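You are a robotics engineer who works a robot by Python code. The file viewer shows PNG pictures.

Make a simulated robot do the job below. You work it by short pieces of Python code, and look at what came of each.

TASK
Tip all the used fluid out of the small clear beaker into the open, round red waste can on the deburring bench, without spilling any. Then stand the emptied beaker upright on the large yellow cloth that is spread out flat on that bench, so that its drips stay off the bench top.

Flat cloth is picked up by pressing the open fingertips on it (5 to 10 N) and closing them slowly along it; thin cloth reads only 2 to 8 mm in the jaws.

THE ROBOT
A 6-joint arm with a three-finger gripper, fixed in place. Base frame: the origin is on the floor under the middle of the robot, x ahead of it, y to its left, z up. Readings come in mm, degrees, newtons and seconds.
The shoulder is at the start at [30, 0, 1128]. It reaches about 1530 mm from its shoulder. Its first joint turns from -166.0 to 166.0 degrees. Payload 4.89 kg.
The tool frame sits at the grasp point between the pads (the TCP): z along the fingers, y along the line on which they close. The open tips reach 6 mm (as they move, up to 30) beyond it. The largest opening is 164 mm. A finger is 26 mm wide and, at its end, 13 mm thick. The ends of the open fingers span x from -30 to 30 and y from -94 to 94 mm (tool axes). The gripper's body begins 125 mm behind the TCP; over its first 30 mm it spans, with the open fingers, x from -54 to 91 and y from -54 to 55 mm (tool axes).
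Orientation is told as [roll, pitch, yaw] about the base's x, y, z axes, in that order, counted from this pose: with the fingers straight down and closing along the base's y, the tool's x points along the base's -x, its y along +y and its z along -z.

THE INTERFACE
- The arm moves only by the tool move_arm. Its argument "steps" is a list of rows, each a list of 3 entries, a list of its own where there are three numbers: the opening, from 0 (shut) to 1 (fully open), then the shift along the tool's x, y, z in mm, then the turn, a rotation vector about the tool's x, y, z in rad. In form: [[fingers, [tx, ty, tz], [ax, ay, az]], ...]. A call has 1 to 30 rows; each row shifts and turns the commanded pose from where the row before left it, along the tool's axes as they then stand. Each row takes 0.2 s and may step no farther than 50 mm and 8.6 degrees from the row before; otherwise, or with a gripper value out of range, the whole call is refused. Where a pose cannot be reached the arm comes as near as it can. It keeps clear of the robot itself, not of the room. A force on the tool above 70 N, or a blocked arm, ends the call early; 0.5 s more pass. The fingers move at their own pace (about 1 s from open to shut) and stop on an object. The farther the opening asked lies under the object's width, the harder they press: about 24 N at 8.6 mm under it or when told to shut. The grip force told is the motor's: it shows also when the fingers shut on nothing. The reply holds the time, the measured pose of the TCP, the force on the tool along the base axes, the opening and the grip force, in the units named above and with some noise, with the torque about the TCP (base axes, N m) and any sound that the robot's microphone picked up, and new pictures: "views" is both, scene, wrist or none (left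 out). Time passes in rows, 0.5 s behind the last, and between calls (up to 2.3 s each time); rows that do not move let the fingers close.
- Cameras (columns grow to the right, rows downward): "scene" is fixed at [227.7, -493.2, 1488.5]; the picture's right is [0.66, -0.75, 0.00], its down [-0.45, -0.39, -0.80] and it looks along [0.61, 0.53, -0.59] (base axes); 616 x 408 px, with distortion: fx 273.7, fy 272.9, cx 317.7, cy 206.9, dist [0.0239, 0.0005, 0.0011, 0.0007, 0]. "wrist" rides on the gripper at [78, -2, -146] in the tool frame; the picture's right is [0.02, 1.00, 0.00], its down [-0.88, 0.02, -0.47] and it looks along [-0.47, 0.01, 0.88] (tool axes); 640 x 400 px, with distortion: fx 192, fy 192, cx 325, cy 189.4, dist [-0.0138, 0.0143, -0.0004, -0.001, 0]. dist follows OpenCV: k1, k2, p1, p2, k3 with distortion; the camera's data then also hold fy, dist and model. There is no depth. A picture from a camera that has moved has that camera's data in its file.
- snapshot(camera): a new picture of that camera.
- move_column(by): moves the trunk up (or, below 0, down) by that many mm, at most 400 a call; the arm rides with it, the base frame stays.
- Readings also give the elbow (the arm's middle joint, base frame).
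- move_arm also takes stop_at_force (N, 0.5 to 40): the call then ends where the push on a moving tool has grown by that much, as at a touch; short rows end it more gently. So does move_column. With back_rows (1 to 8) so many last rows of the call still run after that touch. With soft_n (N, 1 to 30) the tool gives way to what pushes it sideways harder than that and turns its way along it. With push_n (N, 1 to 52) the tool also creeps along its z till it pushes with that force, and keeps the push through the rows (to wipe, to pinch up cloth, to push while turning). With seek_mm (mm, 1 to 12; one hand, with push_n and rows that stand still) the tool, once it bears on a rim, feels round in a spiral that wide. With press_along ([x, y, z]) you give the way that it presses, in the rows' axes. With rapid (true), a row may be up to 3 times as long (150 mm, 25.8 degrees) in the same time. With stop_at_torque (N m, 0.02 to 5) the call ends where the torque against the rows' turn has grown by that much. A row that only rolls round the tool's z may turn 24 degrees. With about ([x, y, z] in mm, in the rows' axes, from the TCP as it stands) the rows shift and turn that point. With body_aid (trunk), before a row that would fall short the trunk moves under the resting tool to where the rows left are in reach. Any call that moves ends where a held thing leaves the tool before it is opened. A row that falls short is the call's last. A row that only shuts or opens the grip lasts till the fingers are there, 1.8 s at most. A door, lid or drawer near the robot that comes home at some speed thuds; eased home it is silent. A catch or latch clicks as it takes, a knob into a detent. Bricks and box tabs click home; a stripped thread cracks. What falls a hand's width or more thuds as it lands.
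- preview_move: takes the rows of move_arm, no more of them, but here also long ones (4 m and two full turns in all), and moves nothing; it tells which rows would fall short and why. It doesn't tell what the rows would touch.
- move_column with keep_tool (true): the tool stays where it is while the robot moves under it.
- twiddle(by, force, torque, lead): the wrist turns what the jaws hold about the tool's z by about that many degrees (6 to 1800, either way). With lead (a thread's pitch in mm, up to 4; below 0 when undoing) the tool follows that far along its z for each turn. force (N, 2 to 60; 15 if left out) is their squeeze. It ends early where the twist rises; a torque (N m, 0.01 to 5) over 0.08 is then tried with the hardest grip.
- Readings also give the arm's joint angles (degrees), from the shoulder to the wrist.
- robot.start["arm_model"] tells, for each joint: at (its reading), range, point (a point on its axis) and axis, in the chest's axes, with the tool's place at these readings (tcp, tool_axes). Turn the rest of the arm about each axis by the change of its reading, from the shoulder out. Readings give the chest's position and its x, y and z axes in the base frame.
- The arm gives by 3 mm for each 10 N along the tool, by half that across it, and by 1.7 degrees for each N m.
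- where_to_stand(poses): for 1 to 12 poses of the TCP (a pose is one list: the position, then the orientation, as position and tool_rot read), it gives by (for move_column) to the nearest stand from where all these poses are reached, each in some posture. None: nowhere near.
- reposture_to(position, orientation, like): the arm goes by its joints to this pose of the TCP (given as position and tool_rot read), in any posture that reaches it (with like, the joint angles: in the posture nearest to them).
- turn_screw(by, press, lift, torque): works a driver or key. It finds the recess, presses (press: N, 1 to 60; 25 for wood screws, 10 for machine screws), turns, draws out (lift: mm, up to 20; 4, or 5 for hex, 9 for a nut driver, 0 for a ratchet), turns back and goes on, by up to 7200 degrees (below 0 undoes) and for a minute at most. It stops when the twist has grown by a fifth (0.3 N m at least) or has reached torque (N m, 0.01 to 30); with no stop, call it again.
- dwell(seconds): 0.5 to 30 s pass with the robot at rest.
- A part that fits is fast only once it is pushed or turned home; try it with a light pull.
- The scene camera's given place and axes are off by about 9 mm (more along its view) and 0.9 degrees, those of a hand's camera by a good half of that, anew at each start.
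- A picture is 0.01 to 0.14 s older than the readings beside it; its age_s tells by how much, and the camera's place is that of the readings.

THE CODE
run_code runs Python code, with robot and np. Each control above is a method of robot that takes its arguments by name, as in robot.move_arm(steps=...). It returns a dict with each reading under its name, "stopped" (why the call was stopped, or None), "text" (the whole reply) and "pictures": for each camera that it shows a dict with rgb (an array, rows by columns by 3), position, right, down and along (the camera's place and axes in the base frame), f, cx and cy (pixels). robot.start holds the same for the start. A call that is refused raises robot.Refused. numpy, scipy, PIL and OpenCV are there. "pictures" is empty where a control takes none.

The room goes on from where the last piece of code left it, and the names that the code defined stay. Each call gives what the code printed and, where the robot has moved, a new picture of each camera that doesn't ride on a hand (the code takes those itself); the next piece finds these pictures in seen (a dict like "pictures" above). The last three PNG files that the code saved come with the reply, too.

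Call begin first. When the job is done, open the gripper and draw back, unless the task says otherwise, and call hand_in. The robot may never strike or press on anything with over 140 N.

Request:
begin()

```text
The code runs in /workdir/runs/start0.
t: 0.0
position: [468.8, 240.1, 1332.8]
tool_rot: [0.0, 0.0, -0.1]
contact_force: [-0.5, -0.4, -0.3]
moment: [-0.01, 0.03, 0.0]
gripper_width: 163.7
finger_force: 0.2
joint angles: [-28.6, -13.8, 0.0, 97.8, 0.0, 90.0, 28.6]
elbow: [-96.1, -65.5, 1703.8]
trunk travel left (down, up): [-175.0, 215.0]
chest position: [0.1, -1.0, 1127.8]
chest axes: [[1.0, -0.0004, 0.0], [0.0004, 1.0, 0.0], [0.0, 0.0, 1.0]]
at 0 s; pictures: scene
```

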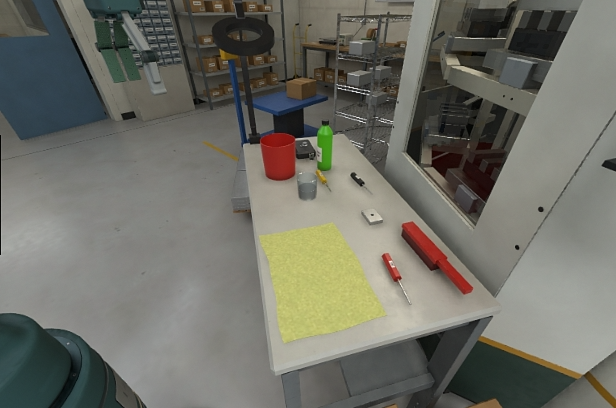

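```python
import numpy as np, cv2
from PIL import Image
print({k:(v if k!='pictures' else None) for k,v in robot.start.items()})
r=robot.snapshot(camera='wrist')
w=r['pictures']['wrist']
print({k:v for k,v in w.items() if k!='rgb'})
Image.fromarray(w['rgb']).resize((1280,800),Image.LANCZOS).save('w.png')
s=robot.snapshot(camera='scene')['pictures']['scene']
print({k:v for k,v in s.items() if k!='rgb'})
Image.fromarray(s['rgb']).crop((220,100,520,380)).resize((1200,1120),Image.LANCZOS).save('s.png')
```

```text
{'stopped': None, 'text': 't: 0.0\nposition: [468.8, 240.1, 1332.8]\ntool_rot: [0.0, 0.0, -0.1]\ncontact_force: [-0.5, -0.4, -0.3]\nmoment: [-0.01, 0.03, 0.0]\ngripper_width: 163.7\nfinger_force: 0.2\njoint angles: [-28.6, -13.8, 0.0, 97.8, 0.0, 90.0, 28.6]\nelbow: [-96.1, -65.5, 1703.8]\ntrunk travel left (down, up): [-175.0, 215.0]\nchest position: [0.1, -1.0, 1127.8]\nchest axes: [[1.0, -0.0004, 0.0], [0.0004, 1.0, 0.0], [0.0, 0.0, 1.0]]', 't': 0.0, 'position': [468.8, 240.1, 1332.8], 'tool_rot': [0.0, 0.0, -0.1], 'contact_force': [-0.5, -0.4, -0.3], 'moment': [-0.01, 0.03, 0.0], 'gripper_width': 163.7, 'finger_force': 0.2, 'joint angles': [-28.6, -13.8, 0.0, 97.8, 0.0, 90.0, 28.6], 'elbow': [-96.1, -65.5, 1703.8], 'trunk travel left (down, up)': [-175.0, 215.0], 'chest position': [0.1, -1.0, 1127.8], 'chest axes': [[1.0, -0.0004, 0.0], [0.0004, 1.0, 0.0], [0.0, 0.0, 1.0]], 'pictures': None, 'arm_model': {'at': [-28.59, -13.8, 0.0, 97.85, 0.0, 90.0, 28.62], 'range': [[-164.0, 164.0], [-52.0, 84.0], [0.0, 0.0], [28.0, 167.0], [-164.0, 164.0], [-115.0, 115.0], [-172.0, 172.0]], 'point': [[30.0, 0.0, -178.0], [30.0, 0.0, 0.0], [-7.2, -20.3, 172.7], [-94.1, -67.7, 575.7], [381.8, 191.8, 501.0], [469.6, 239.6, 501.0], [469.6, 239.6, 436.0]], 'axis': [[0.0, 0.0, -1.0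], [0.0, 0.0, 0.0], [0.0, 0.0, 0.0], [0.0, 0.0, 0.0], [0.878, 0.4786, 0.0], [-0.4786, 0.878, -0.0001], [0.0001, 0.0, -1.0]], 'slides': [False, False, False, False, False, False, False], 'tcp': [469.6, 239.6, 204.0], 'tool_axes': [[-1.0, 0.0005, -0.0001], [0.0005, 1.0, 0.0], [0.0001, 0.0, -1.0]]}}
{'position': array([ 391.3,  238.4, 1478.5]), 'right': array([-2.130e-02,  9.998e-01,  3.000e-04]), 'down': array([0.8809, 0.0187, 0.4729]), 'along': array([ 0.4728,  0.0103, -0.8811]), 'f': 192.0, 'cx': 325.0, 'cy': 189.4, 'fy': 192.0, 'dist': array([-0.0138,  0.0143, -0.0004, -0.001 ,  0.    ]), 'model': 'radial', 'age_s': 0.049}
{'position': array([ 227.7, -493.2, 1488.5]), 'right': array([ 0.6578, -0.7532,  0.    ]), 'down': array([-0.4472, -0.3905, -0.8047]), 'along': array([ 0.6061,  0.5293, -0.5937]), 'f': 273.7, 'cx': 317.7, 'cy': 206.9, 'fy': 272.9, 'dist': array([0.0239, 0.0005, 0.0011, 0.0007, 0.    ]), 'model': 'radial', 'age_s': 0.023}
at 0 s; pictures: w.png, s.png
```

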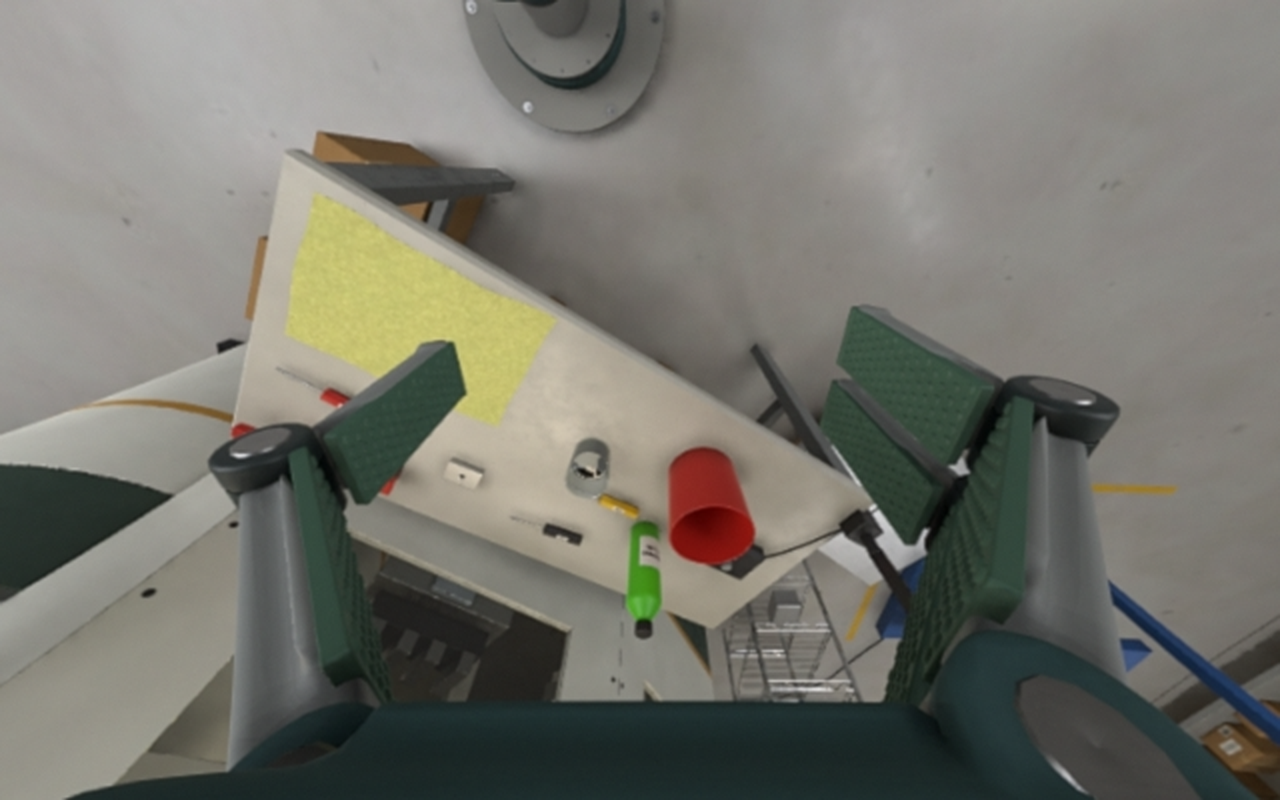

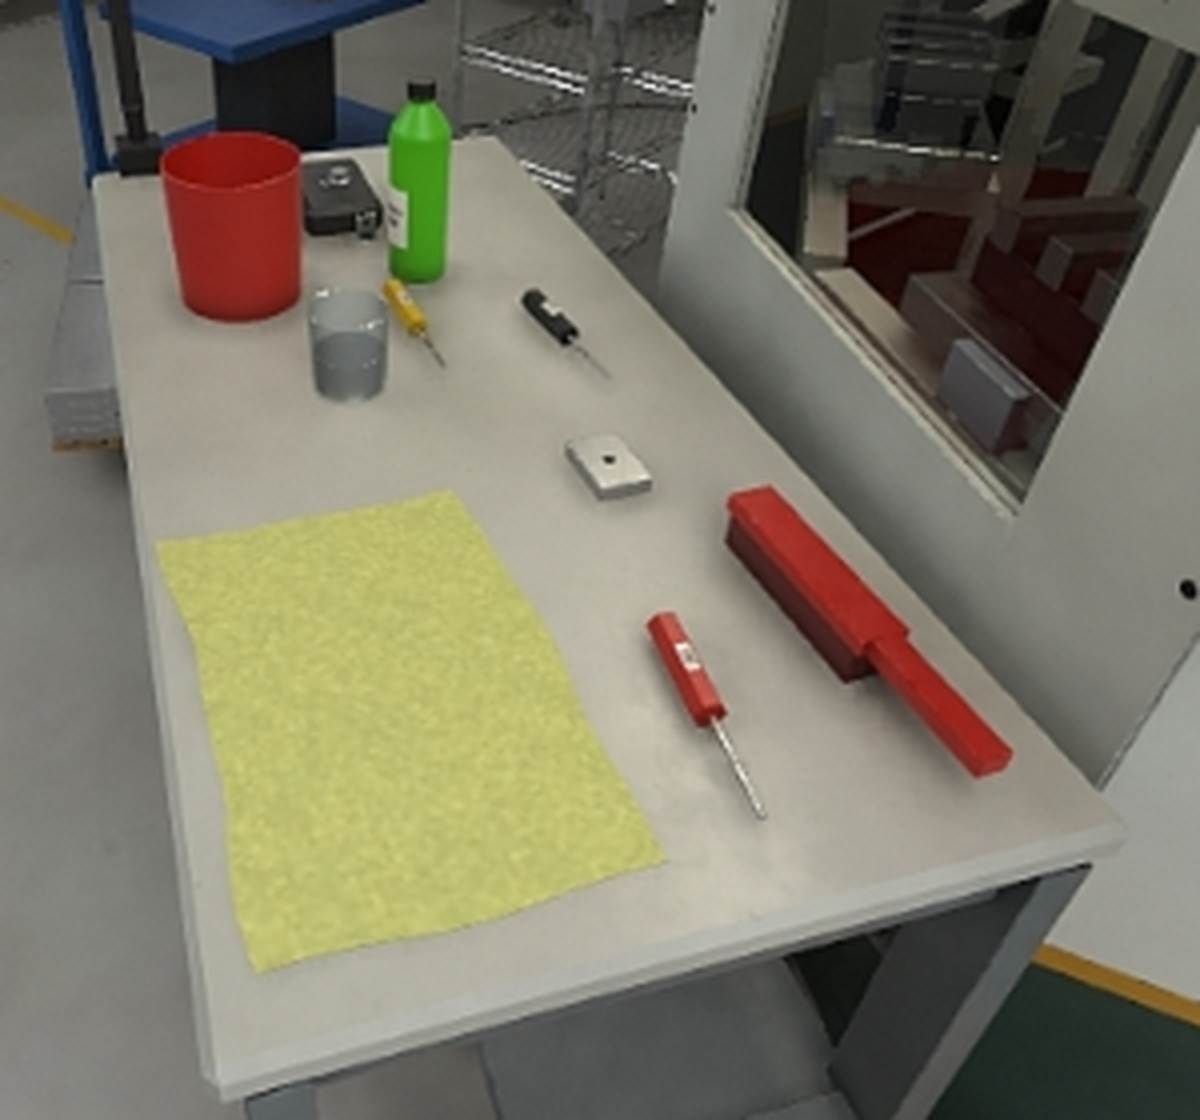

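```python
from scipy.spatial.transform import Rotation as Rot
np.set_printoptions(precision=1,suppress=True)
def K(c): return np.array([[c['f'],0,c['cx']],[0,c.get('fy',c['f']),c['cy']],[0,0,1.]])
def Rc(c): return np.array([c['right'],c['down'],c['along']],float)
def ray(c,u,v):
    p=cv2.undistortPoints(np.array([[[u,v]]],float),K(c),np.array(c['dist'],float))[0,0]
    d=Rc(c).T@np.array([p[0],p[1],1]);return np.array(c['position'],float),d/np.linalg.norm(d)
def proj(c,P):
    P=np.atleast_2d(np.array(P,float));Q=(P-c['position'])@Rc(c).T
    return cv2.projectPoints(Q,np.zeros(3),np.zeros(3),K(c),np.array(c['dist'],float))[0][:,0]
def tri(*obs):
    A=np.zeros((3,3));b=np.zeros(3);rs=[]
    for c,u,v in obs:
        o,d=ray(c,u,v);M=np.eye(3)-np.outer(d,d);A+=M;b+=M@o;rs.append((o,M))
    P=np.linalg.solve(A,b);return P,[round(float(np.linalg.norm(M@(P-o))),1) for o,M in rs]
def onz(c,u,v,z):
    o,d=ray(c,u,v);return o+d*(z-o[2])/d[2]
def S(x,y): return (s,220+(x+.5)/4-.5,100+(y+.5)/4-.5)
def W(x,y): return (w,(x+.5)/2-.5,(y+.5)/2-.5)
pairs={'cloth1':((157,543),(556,320)),'cloth2':((452,490),(497,425)),'cloth3':((667,860),(286,333)),'cloth4':((258,972),(315,194)),
'block':((609,459),(462,476)),'bench_nl':((215,1080),(287,151)),'bench_fl':((95,178),(868,497)),'bench_fr':((497,138),(712,627)),'cap':((422,88),(643,631)),
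'canrim':((232,160),(711,534)),'beakrim':((348,309),(587,478)),'redtip':((762,815),(278,369))}
for k,(a,b) in pairs.items(): print(k,*tri(S(*a),W(*b)))
```

```text
cloth1 [603.8  89.5 881.7] [1.3, 1.3]
cloth2 [820.4 -45.1 875. ] [0.1, 0.1]
cloth3 [ 636.7 -365.6  871.7] [4.7, 4.7]
cloth4 [ 422.  -229.9  878.2] [6.2, 6.2]
block [ 937.9 -131.1  886.3] [1.4, 1.4]
bench_nl [ 371.  -251.4  871. ] [6.5, 6.5]
bench_fl [997.9 715.5 883. ] [9.9, 9.9]
bench_fr [1532.1  438.7  854.5] [5.5, 5.5]
cap [1114.8  240.6 1088.7] [1.6, 1.6]
canrim [ 936.5  353.  1029.9] [5.6, 5.6]
beakrim [877.9 134.3 959.9] [4.9, 4.9]
redtip [ 698.9 -396.7  881.5] [5.8, 5.8]
at 0 s; pictures: none, as the robot has not moved
```

```python
R0=np.diag([-1.,1,-1])
def RM(rpy): return Rot.from_euler('xyz',rpy,degrees=True).as_matrix()@R0
def RPY(R): return Rot.from_matrix(R@R0).as_euler('xyz',degrees=True)
last=robot.snapshot(camera='wrist')
print(last.keys())
st={'p':np.array(robot.start['position']),'R':RM(robot.start['tool_rot']),'g':1.0}
def upd(r):
    st['p']=np.array(r['position']);st['R']=RM(r['tool_rot']);st['r']=r
def rows_for(poses,g,p0=None,Ra=None):
    p=st['p'] if p0 is None else p0;R=st['R'] if Ra is None else Ra;out=[]
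    for q,Q in poses:
        out.append([float(g),[float(x) for x in R.T@(q-p)],[float(x) for x in Rot.from_matrix(R.T@Q).as_rotvec()]]);p,R=q,Q
    return out
def interp(p0,Ra,p1,Rb,mm=35,deg=6,ease=True):
    p1=np.array(p1,float);rv=Rot.from_matrix(Ra.T@Rb).as_rotvec()
    k=1.5 if ease else 1
    n=int(max(2,np.ceil(k*np.linalg.norm(p1-p0)/mm),np.ceil(k*np.degrees(np.linalg.norm(rv))/deg)))
    ts=np.arange(1,n+1)/n
    if ease: ts=3*ts**2-2*ts**3
    return [(p0+(p1-p0)*t,Ra@Rot.from_rotvec(rv*t).as_matrix()) for t in ts]
def brief(r): print({k:r.get(k) for k in ['t','position','tool_rot','contact_force','moment','gripper_width','finger_force','joint angles','stopped']}, [l for l in r['text'].split('\n') if 'sound' in l or 'short' in l or 'heard' in l])
def run(rows,**kw):
    for i in range(0,len(rows),30):
        r=robot.move_arm(steps=rows[i:i+30],**kw);upd(r)
        if r['stopped']: break
    brief(r);return r
def goto(p,R=None,g=None,mm=35,deg=6,ease=True,**kw):
    if g is not None: st['g']=g
    R=st['R'] if R is None else (RM(R) if np.ndim(R)==1 else R)
    return run(rows_for(interp(st['p'],st['R'],p,R,mm,deg,ease),st['g']),**kw)
def prev(poses):
    poses=[(np.array(p,float),RM(R) if np.ndim(R)==1 else R) for p,R in poses]
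    r=robot.preview_move(steps=rows_for(poses,st['g']));print(r['text']);return r
prev([([560,200,1280],[0,-55,15])])
```

```text
dict_keys(['stopped', 'text', 'taken', 'pictures'])
every row is in reach
at 0 s; pictures: scene
```

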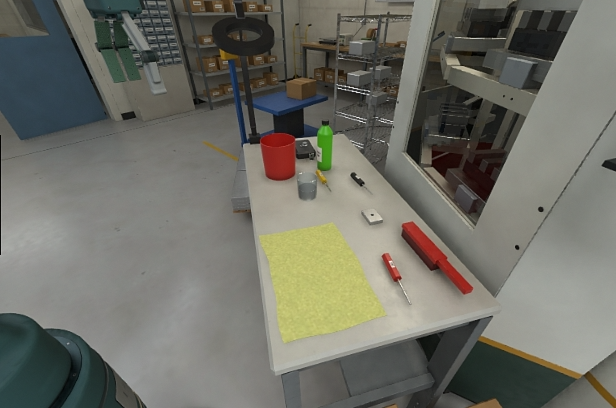

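```python
def snap(cam='wrist',name=None,crop=None,z=2):
    c=robot.snapshot(camera=cam)['pictures'][cam]
    if name: show(c,name,crop,z)
    return c
def show(c,name,crop=None,z=2):
    im=Image.fromarray(c['rgb'])
    if crop: im=im.crop(crop)
    im.resize((im.width*z,im.height*z),Image.LANCZOS).save(name)
goto([560,200,1280],[0,-55,15])
w1=snap(name='w.png')
```

```text
{'t': 3.5, 'position': [561.6, 198.2, 1279.6], 'tool_rot': [0.3, -55.0, 15.2], 'contact_force': [-0.2, -0.4, -0.1], 'moment': [0.05, -0.01, 0.03], 'gripper_width': 163.7, 'finger_force': 0.0, 'joint angles': [-24.4, -28.7, 0.0, 111.2, -12.5, 36.0, 15.6], 'stopped': None} []
at 4 s; pictures: scene, w.png
```

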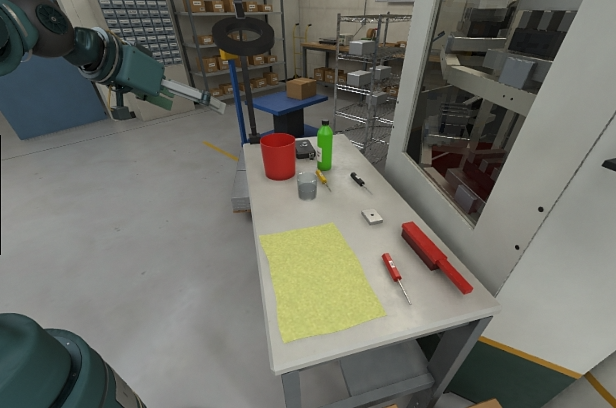

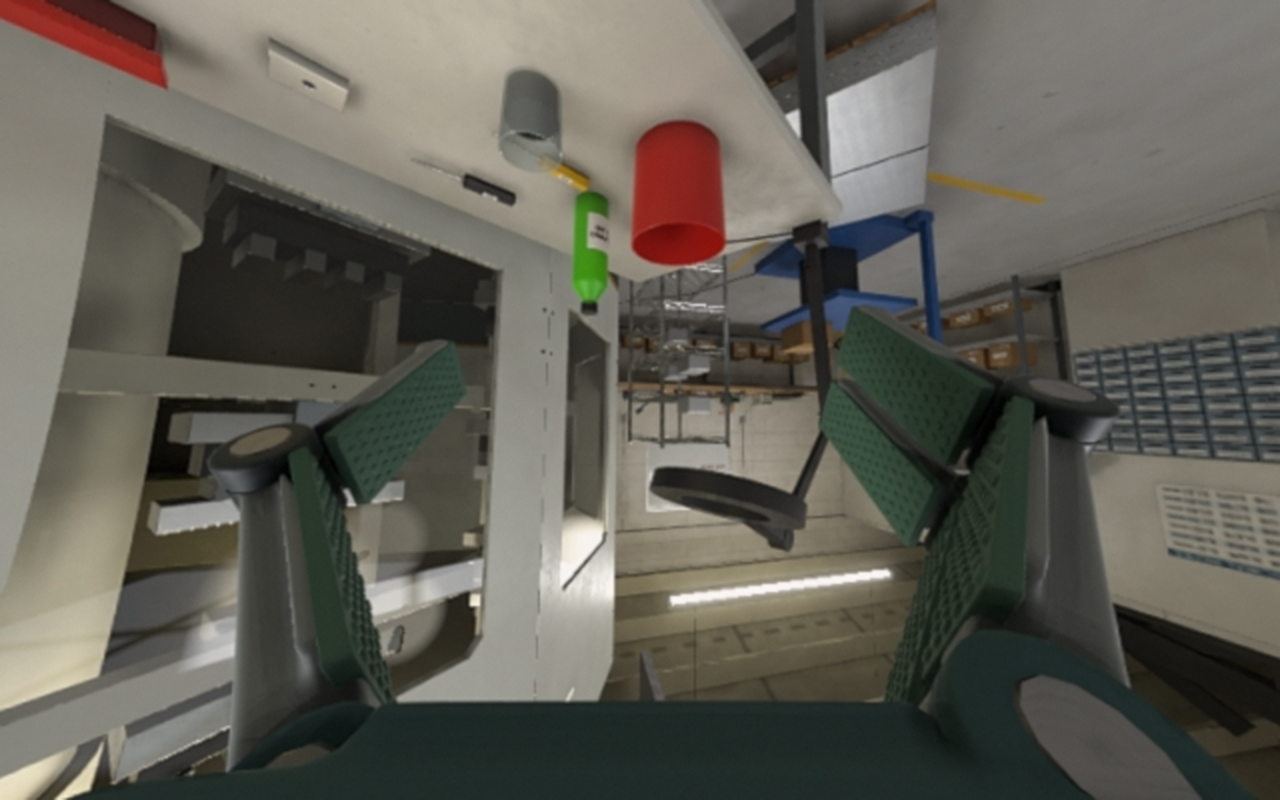

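```python
print('lamp',*tri((s,243,35),(w1,364,248)))
print('cap',*tri(S(422,88),W(643,631),(w1,294.5,154)))
print('canrim',*tri(S(232,160),W(711,534),(w1,339,120.5)))
print('beakrim',*tri(S(348,309),W(587,478),(w1,265,74.5)))
show(w1,'a.png',(220,15,380,165),6)
prev([([760,130,1130],[0,-10,10])])
```

```text
lamp [ 881.7  406.4 1400.3] [4.7, 4.7]
cap [1113.9  238.8 1087.7] [3.0, 2.0, 3.8]
canrim [ 936.8  352.1 1025.5] [9.1, 3.2, 7.5]
beakrim [875.8 131.7 960.4] [5.7, 5.1, 4.1]
every row is in reach
at 4 s; pictures: scene, a.png
```

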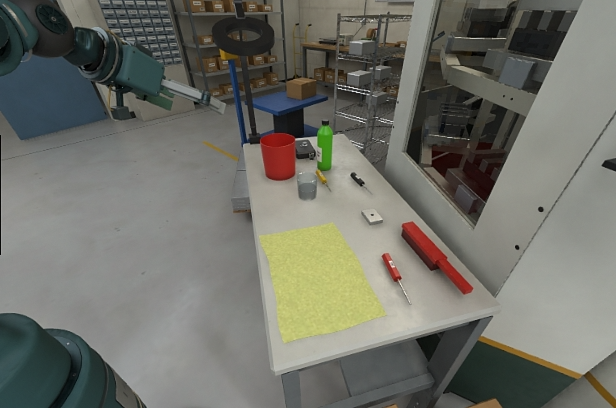

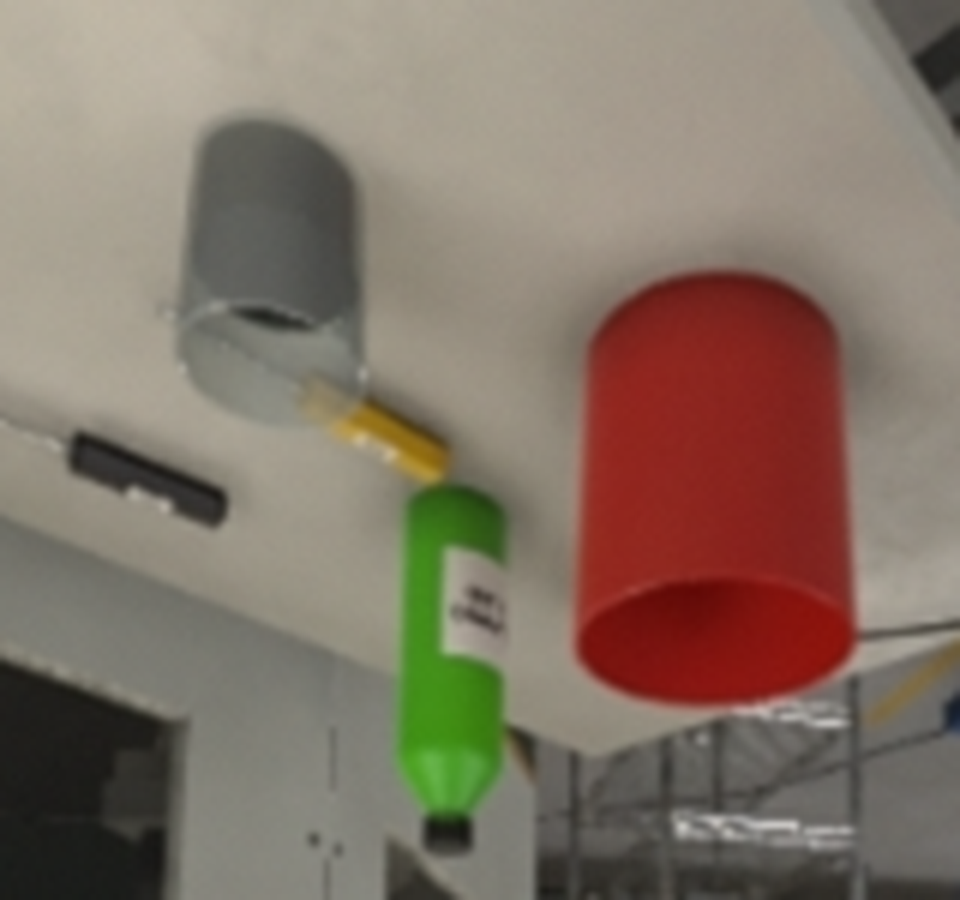

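```python
goto([800,110,1110],[0,-5,10])
w2=snap(name='w.png')
goto([820,200,1090],[0,-30,25])
w3=snap(name='a.png')
```

```text
{'t': 6.8, 'position': [798.1, 110.0, 1108.3], 'tool_rot': [-0.2, -4.6, 9.7], 'contact_force': [-0.7, 0.1, 0.6], 'moment': [0.0, -0.03, 0.0], 'gripper_width': 163.8, 'finger_force': 0.2, 'joint angles': [-8.2, 18.2, 0.0, 121.5, -0.1, 85.3, -1.6], 'stopped': None} []
{'t': 8.7, 'position': [820.4, 198.7, 1091.6], 'tool_rot': [-0.5, -30.5, 25.0], 'contact_force': [-0.3, 0.8, -0.7], 'moment': [0.0, 0.02, -0.03], 'gripper_width': 163.6, 'finger_force': 0.1, 'joint angles': [-11.8, 14.7, 0.0, 130.3, 7.1, 60.4, -15.0], 'stopped': None} []
at 9 s; pictures: scene, w.png, a.png
```

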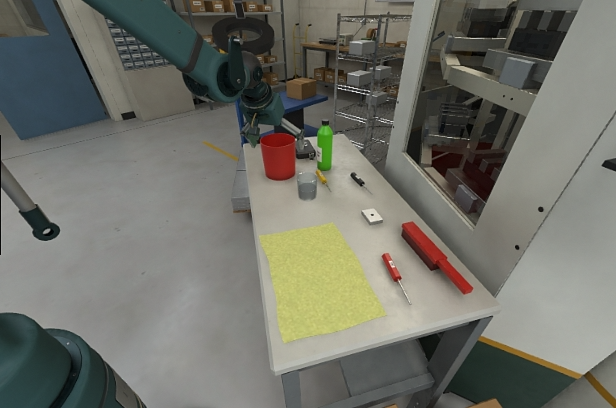

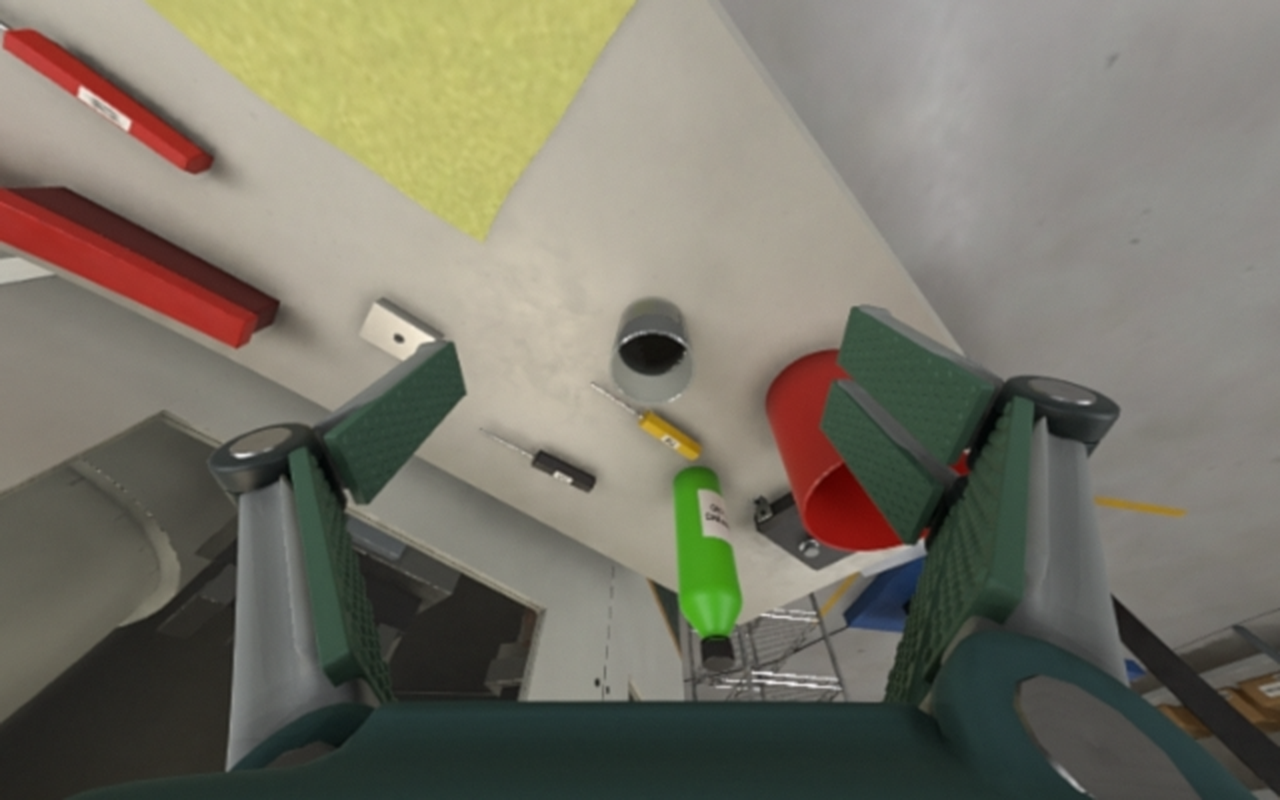

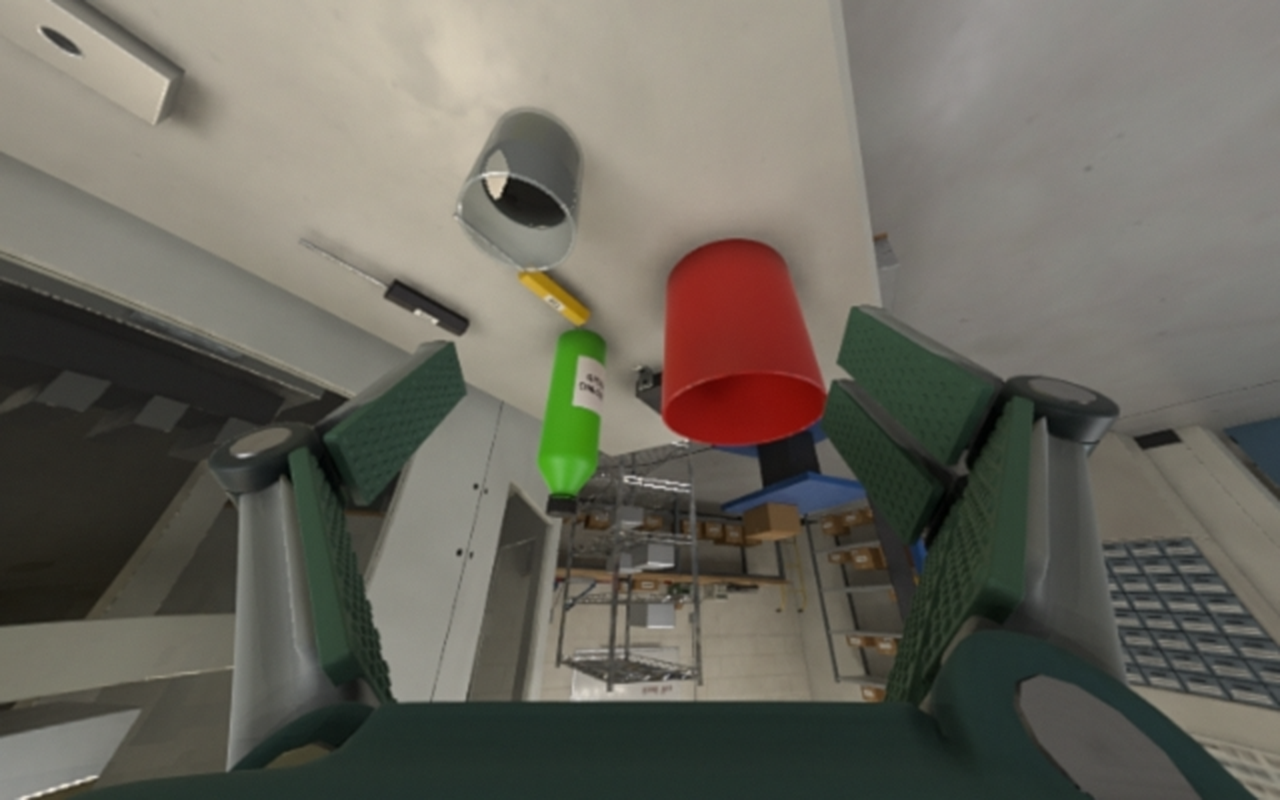

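```python
show(w2,'a.png',(290,135,365,210),12)
show(w3,'b.png',(215,45,305,145),10)
show(w3,'c.png',(320,110,430,230),8)
```

```text
at 9 s; pictures: a.png, b.png, c.png
```

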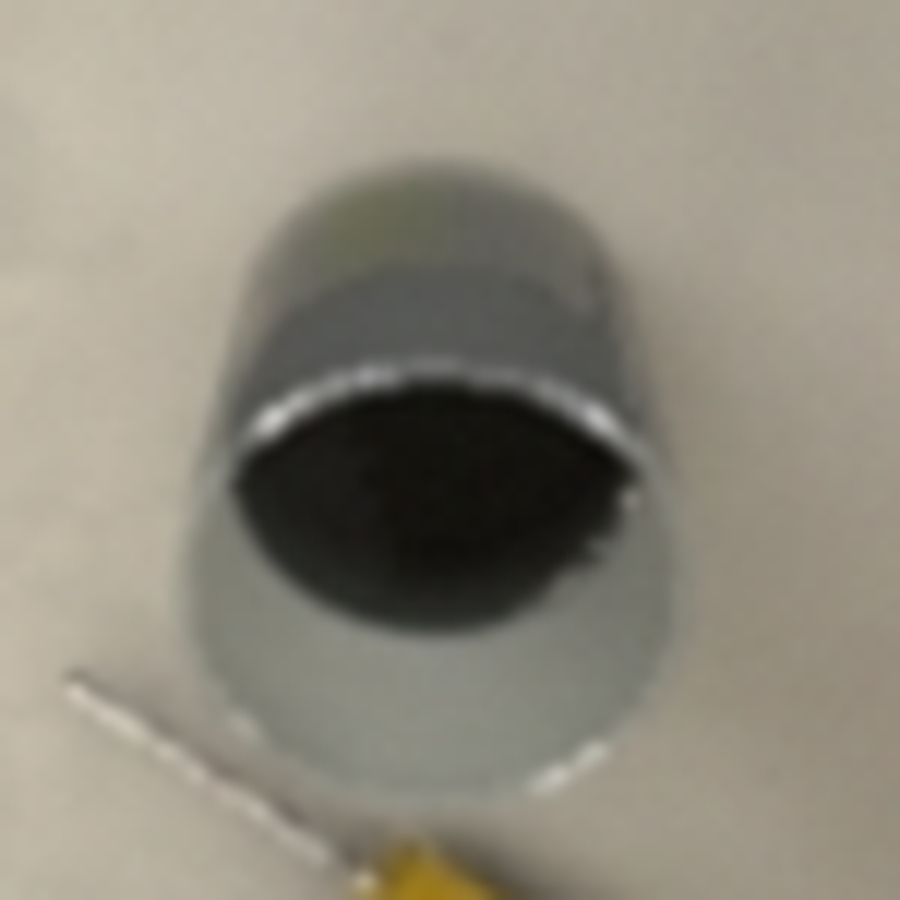

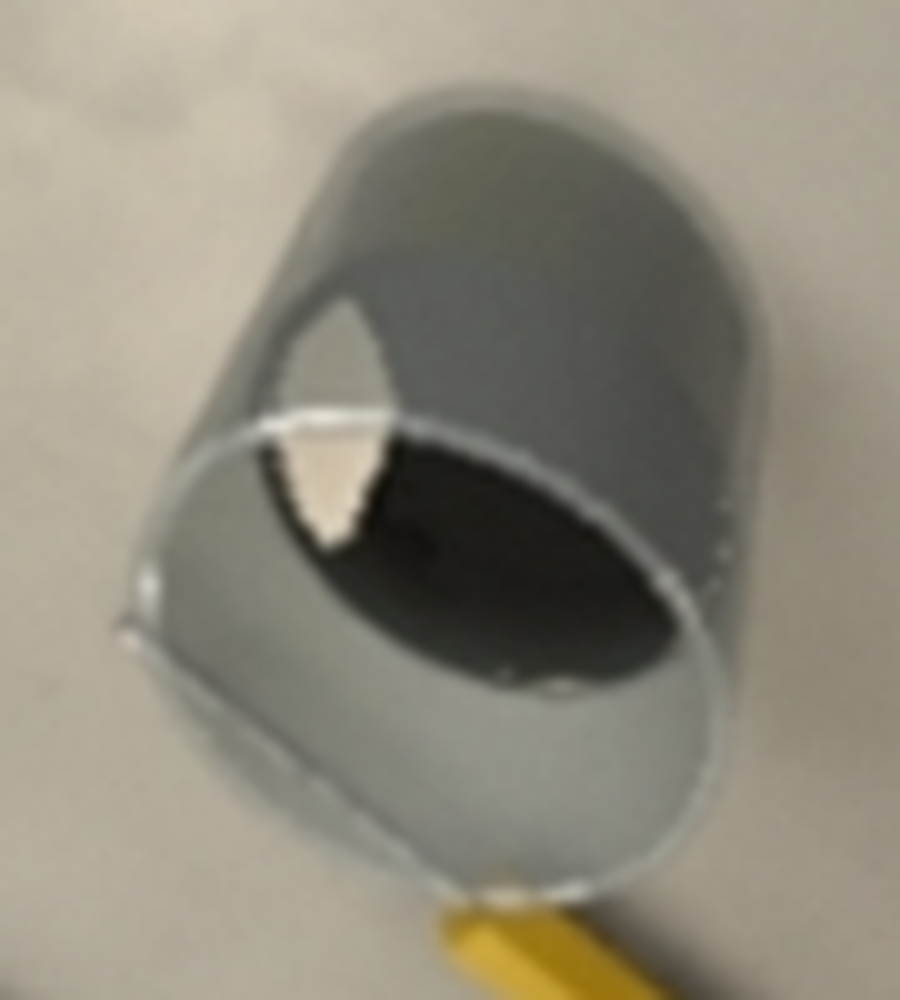

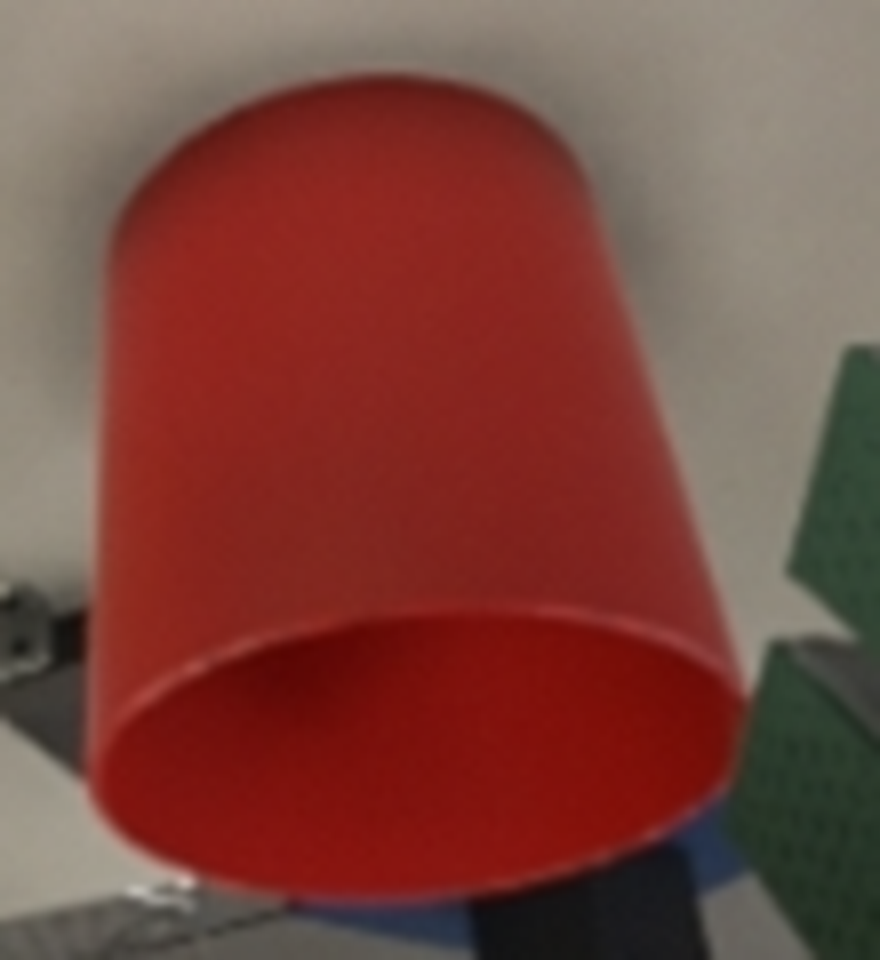

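```python
from scipy.optimize import least_squares
def Z(c,x0,y0,z,pts): return [(c,x0+(x+.5)/z-.5,y0+(y+.5)/z-.5) for x,y in pts]
def fitc(obs,x0,fix={}):
    rs=[ray(*o) for o in obs]
    def full(x):
        x=np.array(x);
        for k,v in fix.items(): x[k]=v
        return x
    def f(x):
        x=full(x)
        return [np.linalg.norm((o+d*(x[2]-o[2])/d[2])[:2]-x[:2])-x[3] for o,d in rs]
    r=least_squares(f,x0);return full(r.x),round(float(np.std(r.fun)),2)
brim=Z(w2,290,135,12,[(270,422),(370,375),(440,368),(520,380),(597,415),(675,560),(660,670),(590,757),(545,783),(430,805),(240,725),(187,590),(200,500)])+\
Z(w3,215,45,10,[(148,585),(180,480),(270,425),(340,417),(420,432),(520,465),(600,518),(665,582),(720,700),(705,800),(640,868),(565,893),(500,897),(400,870),(270,800),(180,705)])+\
Z(w1,220,15,6,[(178,350),(200,318),(255,303),(330,325),(364,375),(345,412),(290,428),(220,405)])
print('beaker rim',fitc(brim,[877,133,960,38]))
bbase=Z(w2,290,135,12,[(255,265),(320,190),(430,155),(540,185),(615,255)])+Z(w3,215,45,10,[(345,150),(410,97),(490,82),(600,112),(700,200),(762,320)])+Z(w1,220,15,6,[(200,140),(255,117),(310,132),(352,178)])
print('beaker base',fitc(bbase,[877,133,875,38]),fitc(bbase,[877,133,875,38],{2:875}))
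liq=Z(w2,290,135,12,[(240,490),(300,590),(430,635),(520,612),(430,262),(300,310),(570,305)])+Z(w3,215,45,10,[(260,450),(320,580),(420,660),(560,700),(670,665),(400,248),(300,300)])
print('liq',fitc(liq,[877,133,920,35]))
crim=Z(w3,320,110,8,[(92,780),(140,700),(200,663),(320,622),(470,607),(600,620),(700,660),(745,720),(720,795),(620,855),(480,895),(350,905),(220,885),(130,845)])+\
Z(w1,220,15,6,[(577,642),(610,600),(715,577),(810,595),(856,635),(820,682),(715,706),(620,687)])+[(w2,x/2-.25,y/2-.25) for x,y in [(804,510),(815,485),(815,535),(850,550),(890,547)]]
print('can rim',fitc(crim,[936,352,1025,75]))
cb=Z(w3,320,110,8,[(115,235),(180,150),(280,93),(390,73),(490,92),(575,160)])+Z(w1,220,15,6,[(592,340),(640,292),(720,271),(800,292),(836,335)])+[(w2,x/2-.25,y/2-.25) for x,y in [(766,400),(778,372),(805,355),(835,349)]]
print('can base',fitc(cb,[936,352,875,65]))
print('cloth corner',tri(W(497,425),(w2,241.5,120)),'hole',tri(W(462,476),(w2,199.5,169),(w3,30,19.5),(w1,154,42)))
print('tip',tri((w2,240,214),(w3,150.5,120),(w1,206,79.5)))
```

```text
beaker rim (array([888.9, 128.9, 952.7,  38. ]), 1.01)
beaker base (array([883.5, 127.9, 872.7,  34.5]), 0.68) (array([882. , 128. , 875. ,  34.4]), 0.83)
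liq (array([886.9, 129.4, 911.1,  34.6]), 0.52)
can rim (array([ 941.8,  351. , 1022.5,   72.4]), 1.53)
can base (array([939.6, 348.3, 865.8,  66.1]), 0.67)
cloth corner (array([831.2, -52.1, 859.7]), [0.2, 0.2]) hole (array([ 947.3, -139.1,  880. ]), [2.6, 1.0, 0.7, 3.9])
tip (array([1061.3,  -58.7,  880.7]), [1.2, 2.1, 3.3])
at 9 s; pictures: none, as the robot has not moved
```

```python
def RG(psi,al=20,roll=0):
    return RM([0,-(90-al),psi])@Rot.from_euler('z',180-roll,degrees=True).as_matrix()
print(RG(22).round(2).tolist())
Rmid=RM([0,-50,22])
pl=[([720,70,1100],Rmid),([720,70,1100],Rmid@Rot.from_euler('z',90,degrees=True).as_matrix()),([720,70,1100],RG(22,40)),([740,70,1000],RG(22)),([750,74,916],RG(22)),([887,129,916],RG(22)),([887,129,1110],RG(22)),([945,310,1110],RG(35)),([945,310,1105],RG(35,20,70)),([945,330,1105],RG(35,20,140)),([945,310,1105],RG(35,20,70)),([945,310,1110],RG(35)),([640,-130,1000],RG(5)),([640,-130,916],RG(5))]
prev(pl)
```

```text
[[0.32, 0.37, 0.87], [0.13, -0.93, 0.35], [0.94, 0.0, -0.34]]
would fall short: row 4, 5, 6, 13, 14 (row 4: joint 3 at its end (1 is at the shoulder); short by 20.0 mm and 4.0 degrees; the last pose is in reach with the trunk moved by -150.0 mm; with body_aid the robot looks for a place from which the rows are in reach)
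at 9 s; pictures: scene
```

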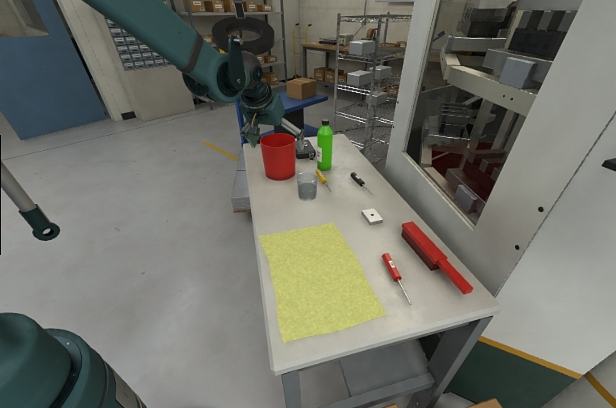

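```python
goto([720,70,1120],Rmid)
goto([720,70,1120],Rmid@Rot.from_euler('z',90,degrees=True).as_matrix(),deg=8)
goto([720,70,1120],RG(22,40),deg=8)
r=robot.move_column(by=-165,keep_tool=True);upd(r);print(r['text'])
w4=snap(name='w.png')
prev(pl[3:])
```

```text
{'t': 10.8, 'position': [719.8, 67.7, 1121.0], 'tool_rot': [0.7, -49.8, 21.6], 'contact_force': [-0.4, 0.4, 0.3], 'moment': [-0.02, -0.04, -0.01], 'gripper_width': 163.6, 'finger_force': 0.0, 'joint angles': [2.3, 1.7, 0.0, 138.1, 26.6, 46.2, -35.2], 'stopped': None} []
{'t': 14.5, 'position': [721.5, 71.9, 1118.8], 'tool_rot': [50.0, 0.1, -67.9], 'contact_force': [-1.1, -0.2, -0.5], 'moment': [0.02, -0.01, 0.03], 'gripper_width': 163.6, 'finger_force': 0.0, 'joint angles': [1.6, 1.8, 0.0, 138.5, 25.7, 45.6, 55.6], 'stopped': None} []
{'t': 18.4, 'position': [720.1, 69.1, 1121.4], 'tool_rot': [0.3, 50.1, -157.9], 'contact_force': [0.0, 0.3, -0.1], 'moment': [0.0, 0.01, 0.01], 'gripper_width': 163.6, 'finger_force': 0.2, 'joint angles': [1.8, 1.5, 0.0, 138.5, 25.6, 45.3, 145.6], 'stopped': None} []
t: 21.3
position: [719.3, 68.2, 1120.7]
tool_rot: [0.4, 50.1, -157.8]
contact_force: [0.0, 0.8, 0.1]
moment: [0.03, -0.03, 0.01]
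gripper_width: 163.6
finger_force: 0.2
joint angles: [1.8, -11.2, 0.0, 115.4, 25.6, 45.3, 145.5]
elbow: [-82.9, 4.6, 1546.7]
trunk travel left (down, up): [-10.0, 380.0]
chest position: [-0.9, 0.4, 965.6]
chest axes: [[1.0, 0.0, 0.0], [0.0, 1.0, 0.0], [0.0, 0.0, 1.0]]
every row is in reach
at 21 s; pictures: scene, w.png
```

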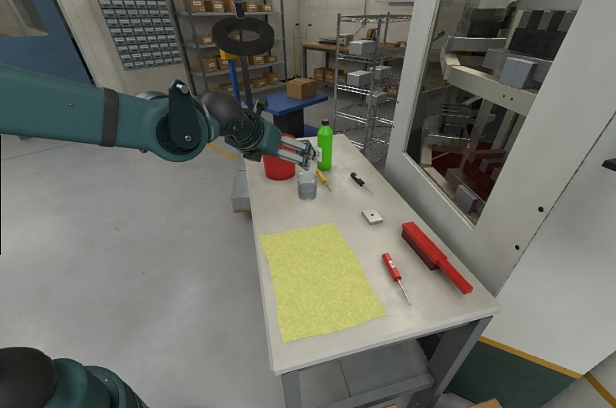

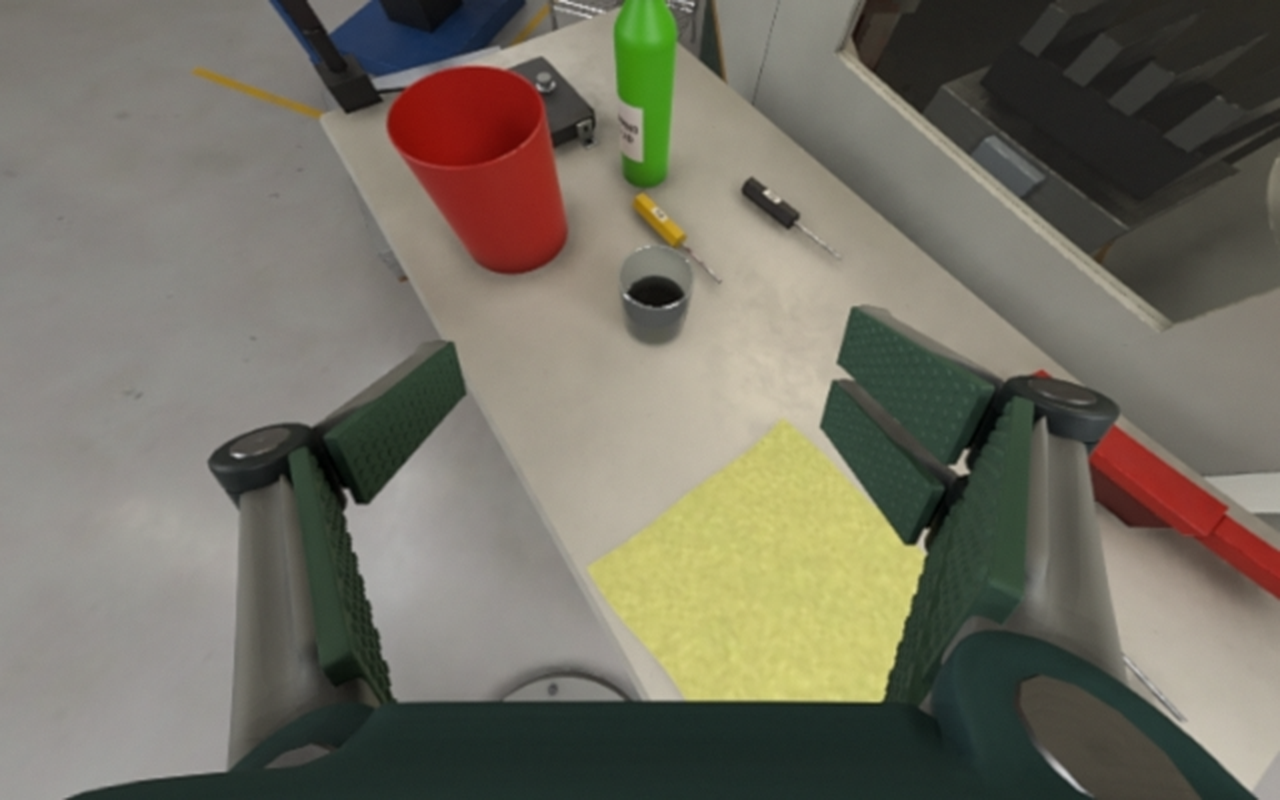

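```python
goto([880,280,1110],RG(35,35))
w5=snap(name='a.png')
goto([760,78,1040],RG(22,20))
goto([775,84,960],RG(22,20))
w6=snap(name='w.png')
```

```text
{'t': 24.0, 'position': [880.9, 281.3, 1110.8], 'tool_rot': [0.4, 54.8, -144.9], 'contact_force': [-0.1, -0.6, 0.4], 'moment': [-0.02, 0.0, 0.0], 'gripper_width': 163.6, 'finger_force': 0.1, 'joint angles': [-12.5, 8.8, 0.0, 119.5, 28.2, 40.8, 144.4], 'stopped': None} []
{'t': 26.5, 'position': [759.1, 78.0, 1038.0], 'tool_rot': [-1.2, 70.2, -158.7], 'contact_force': [0.3, -1.6, -0.5], 'moment': [0.0, -0.01, 0.04], 'gripper_width': 163.6, 'finger_force': 0.0, 'joint angles': [3.6, 2.0, 0.0, 140.0, 50.8, 32.4, 125.0], 'stopped': None} []
{'t': 27.8, 'position': [776.1, 84.9, 959.5], 'tool_rot': [-0.1, 70.2, -158.3], 'contact_force': [0.0, 0.2, -0.1], 'moment': [0.01, -0.02, 0.05], 'gripper_width': 164.3, 'finger_force': 0.1, 'joint angles': [2.3, 12.7, 0.0, 152.0, 48.6, 30.8, 127.2], 'stopped': None} []
at 28 s; pictures: scene, a.png, w.png
```

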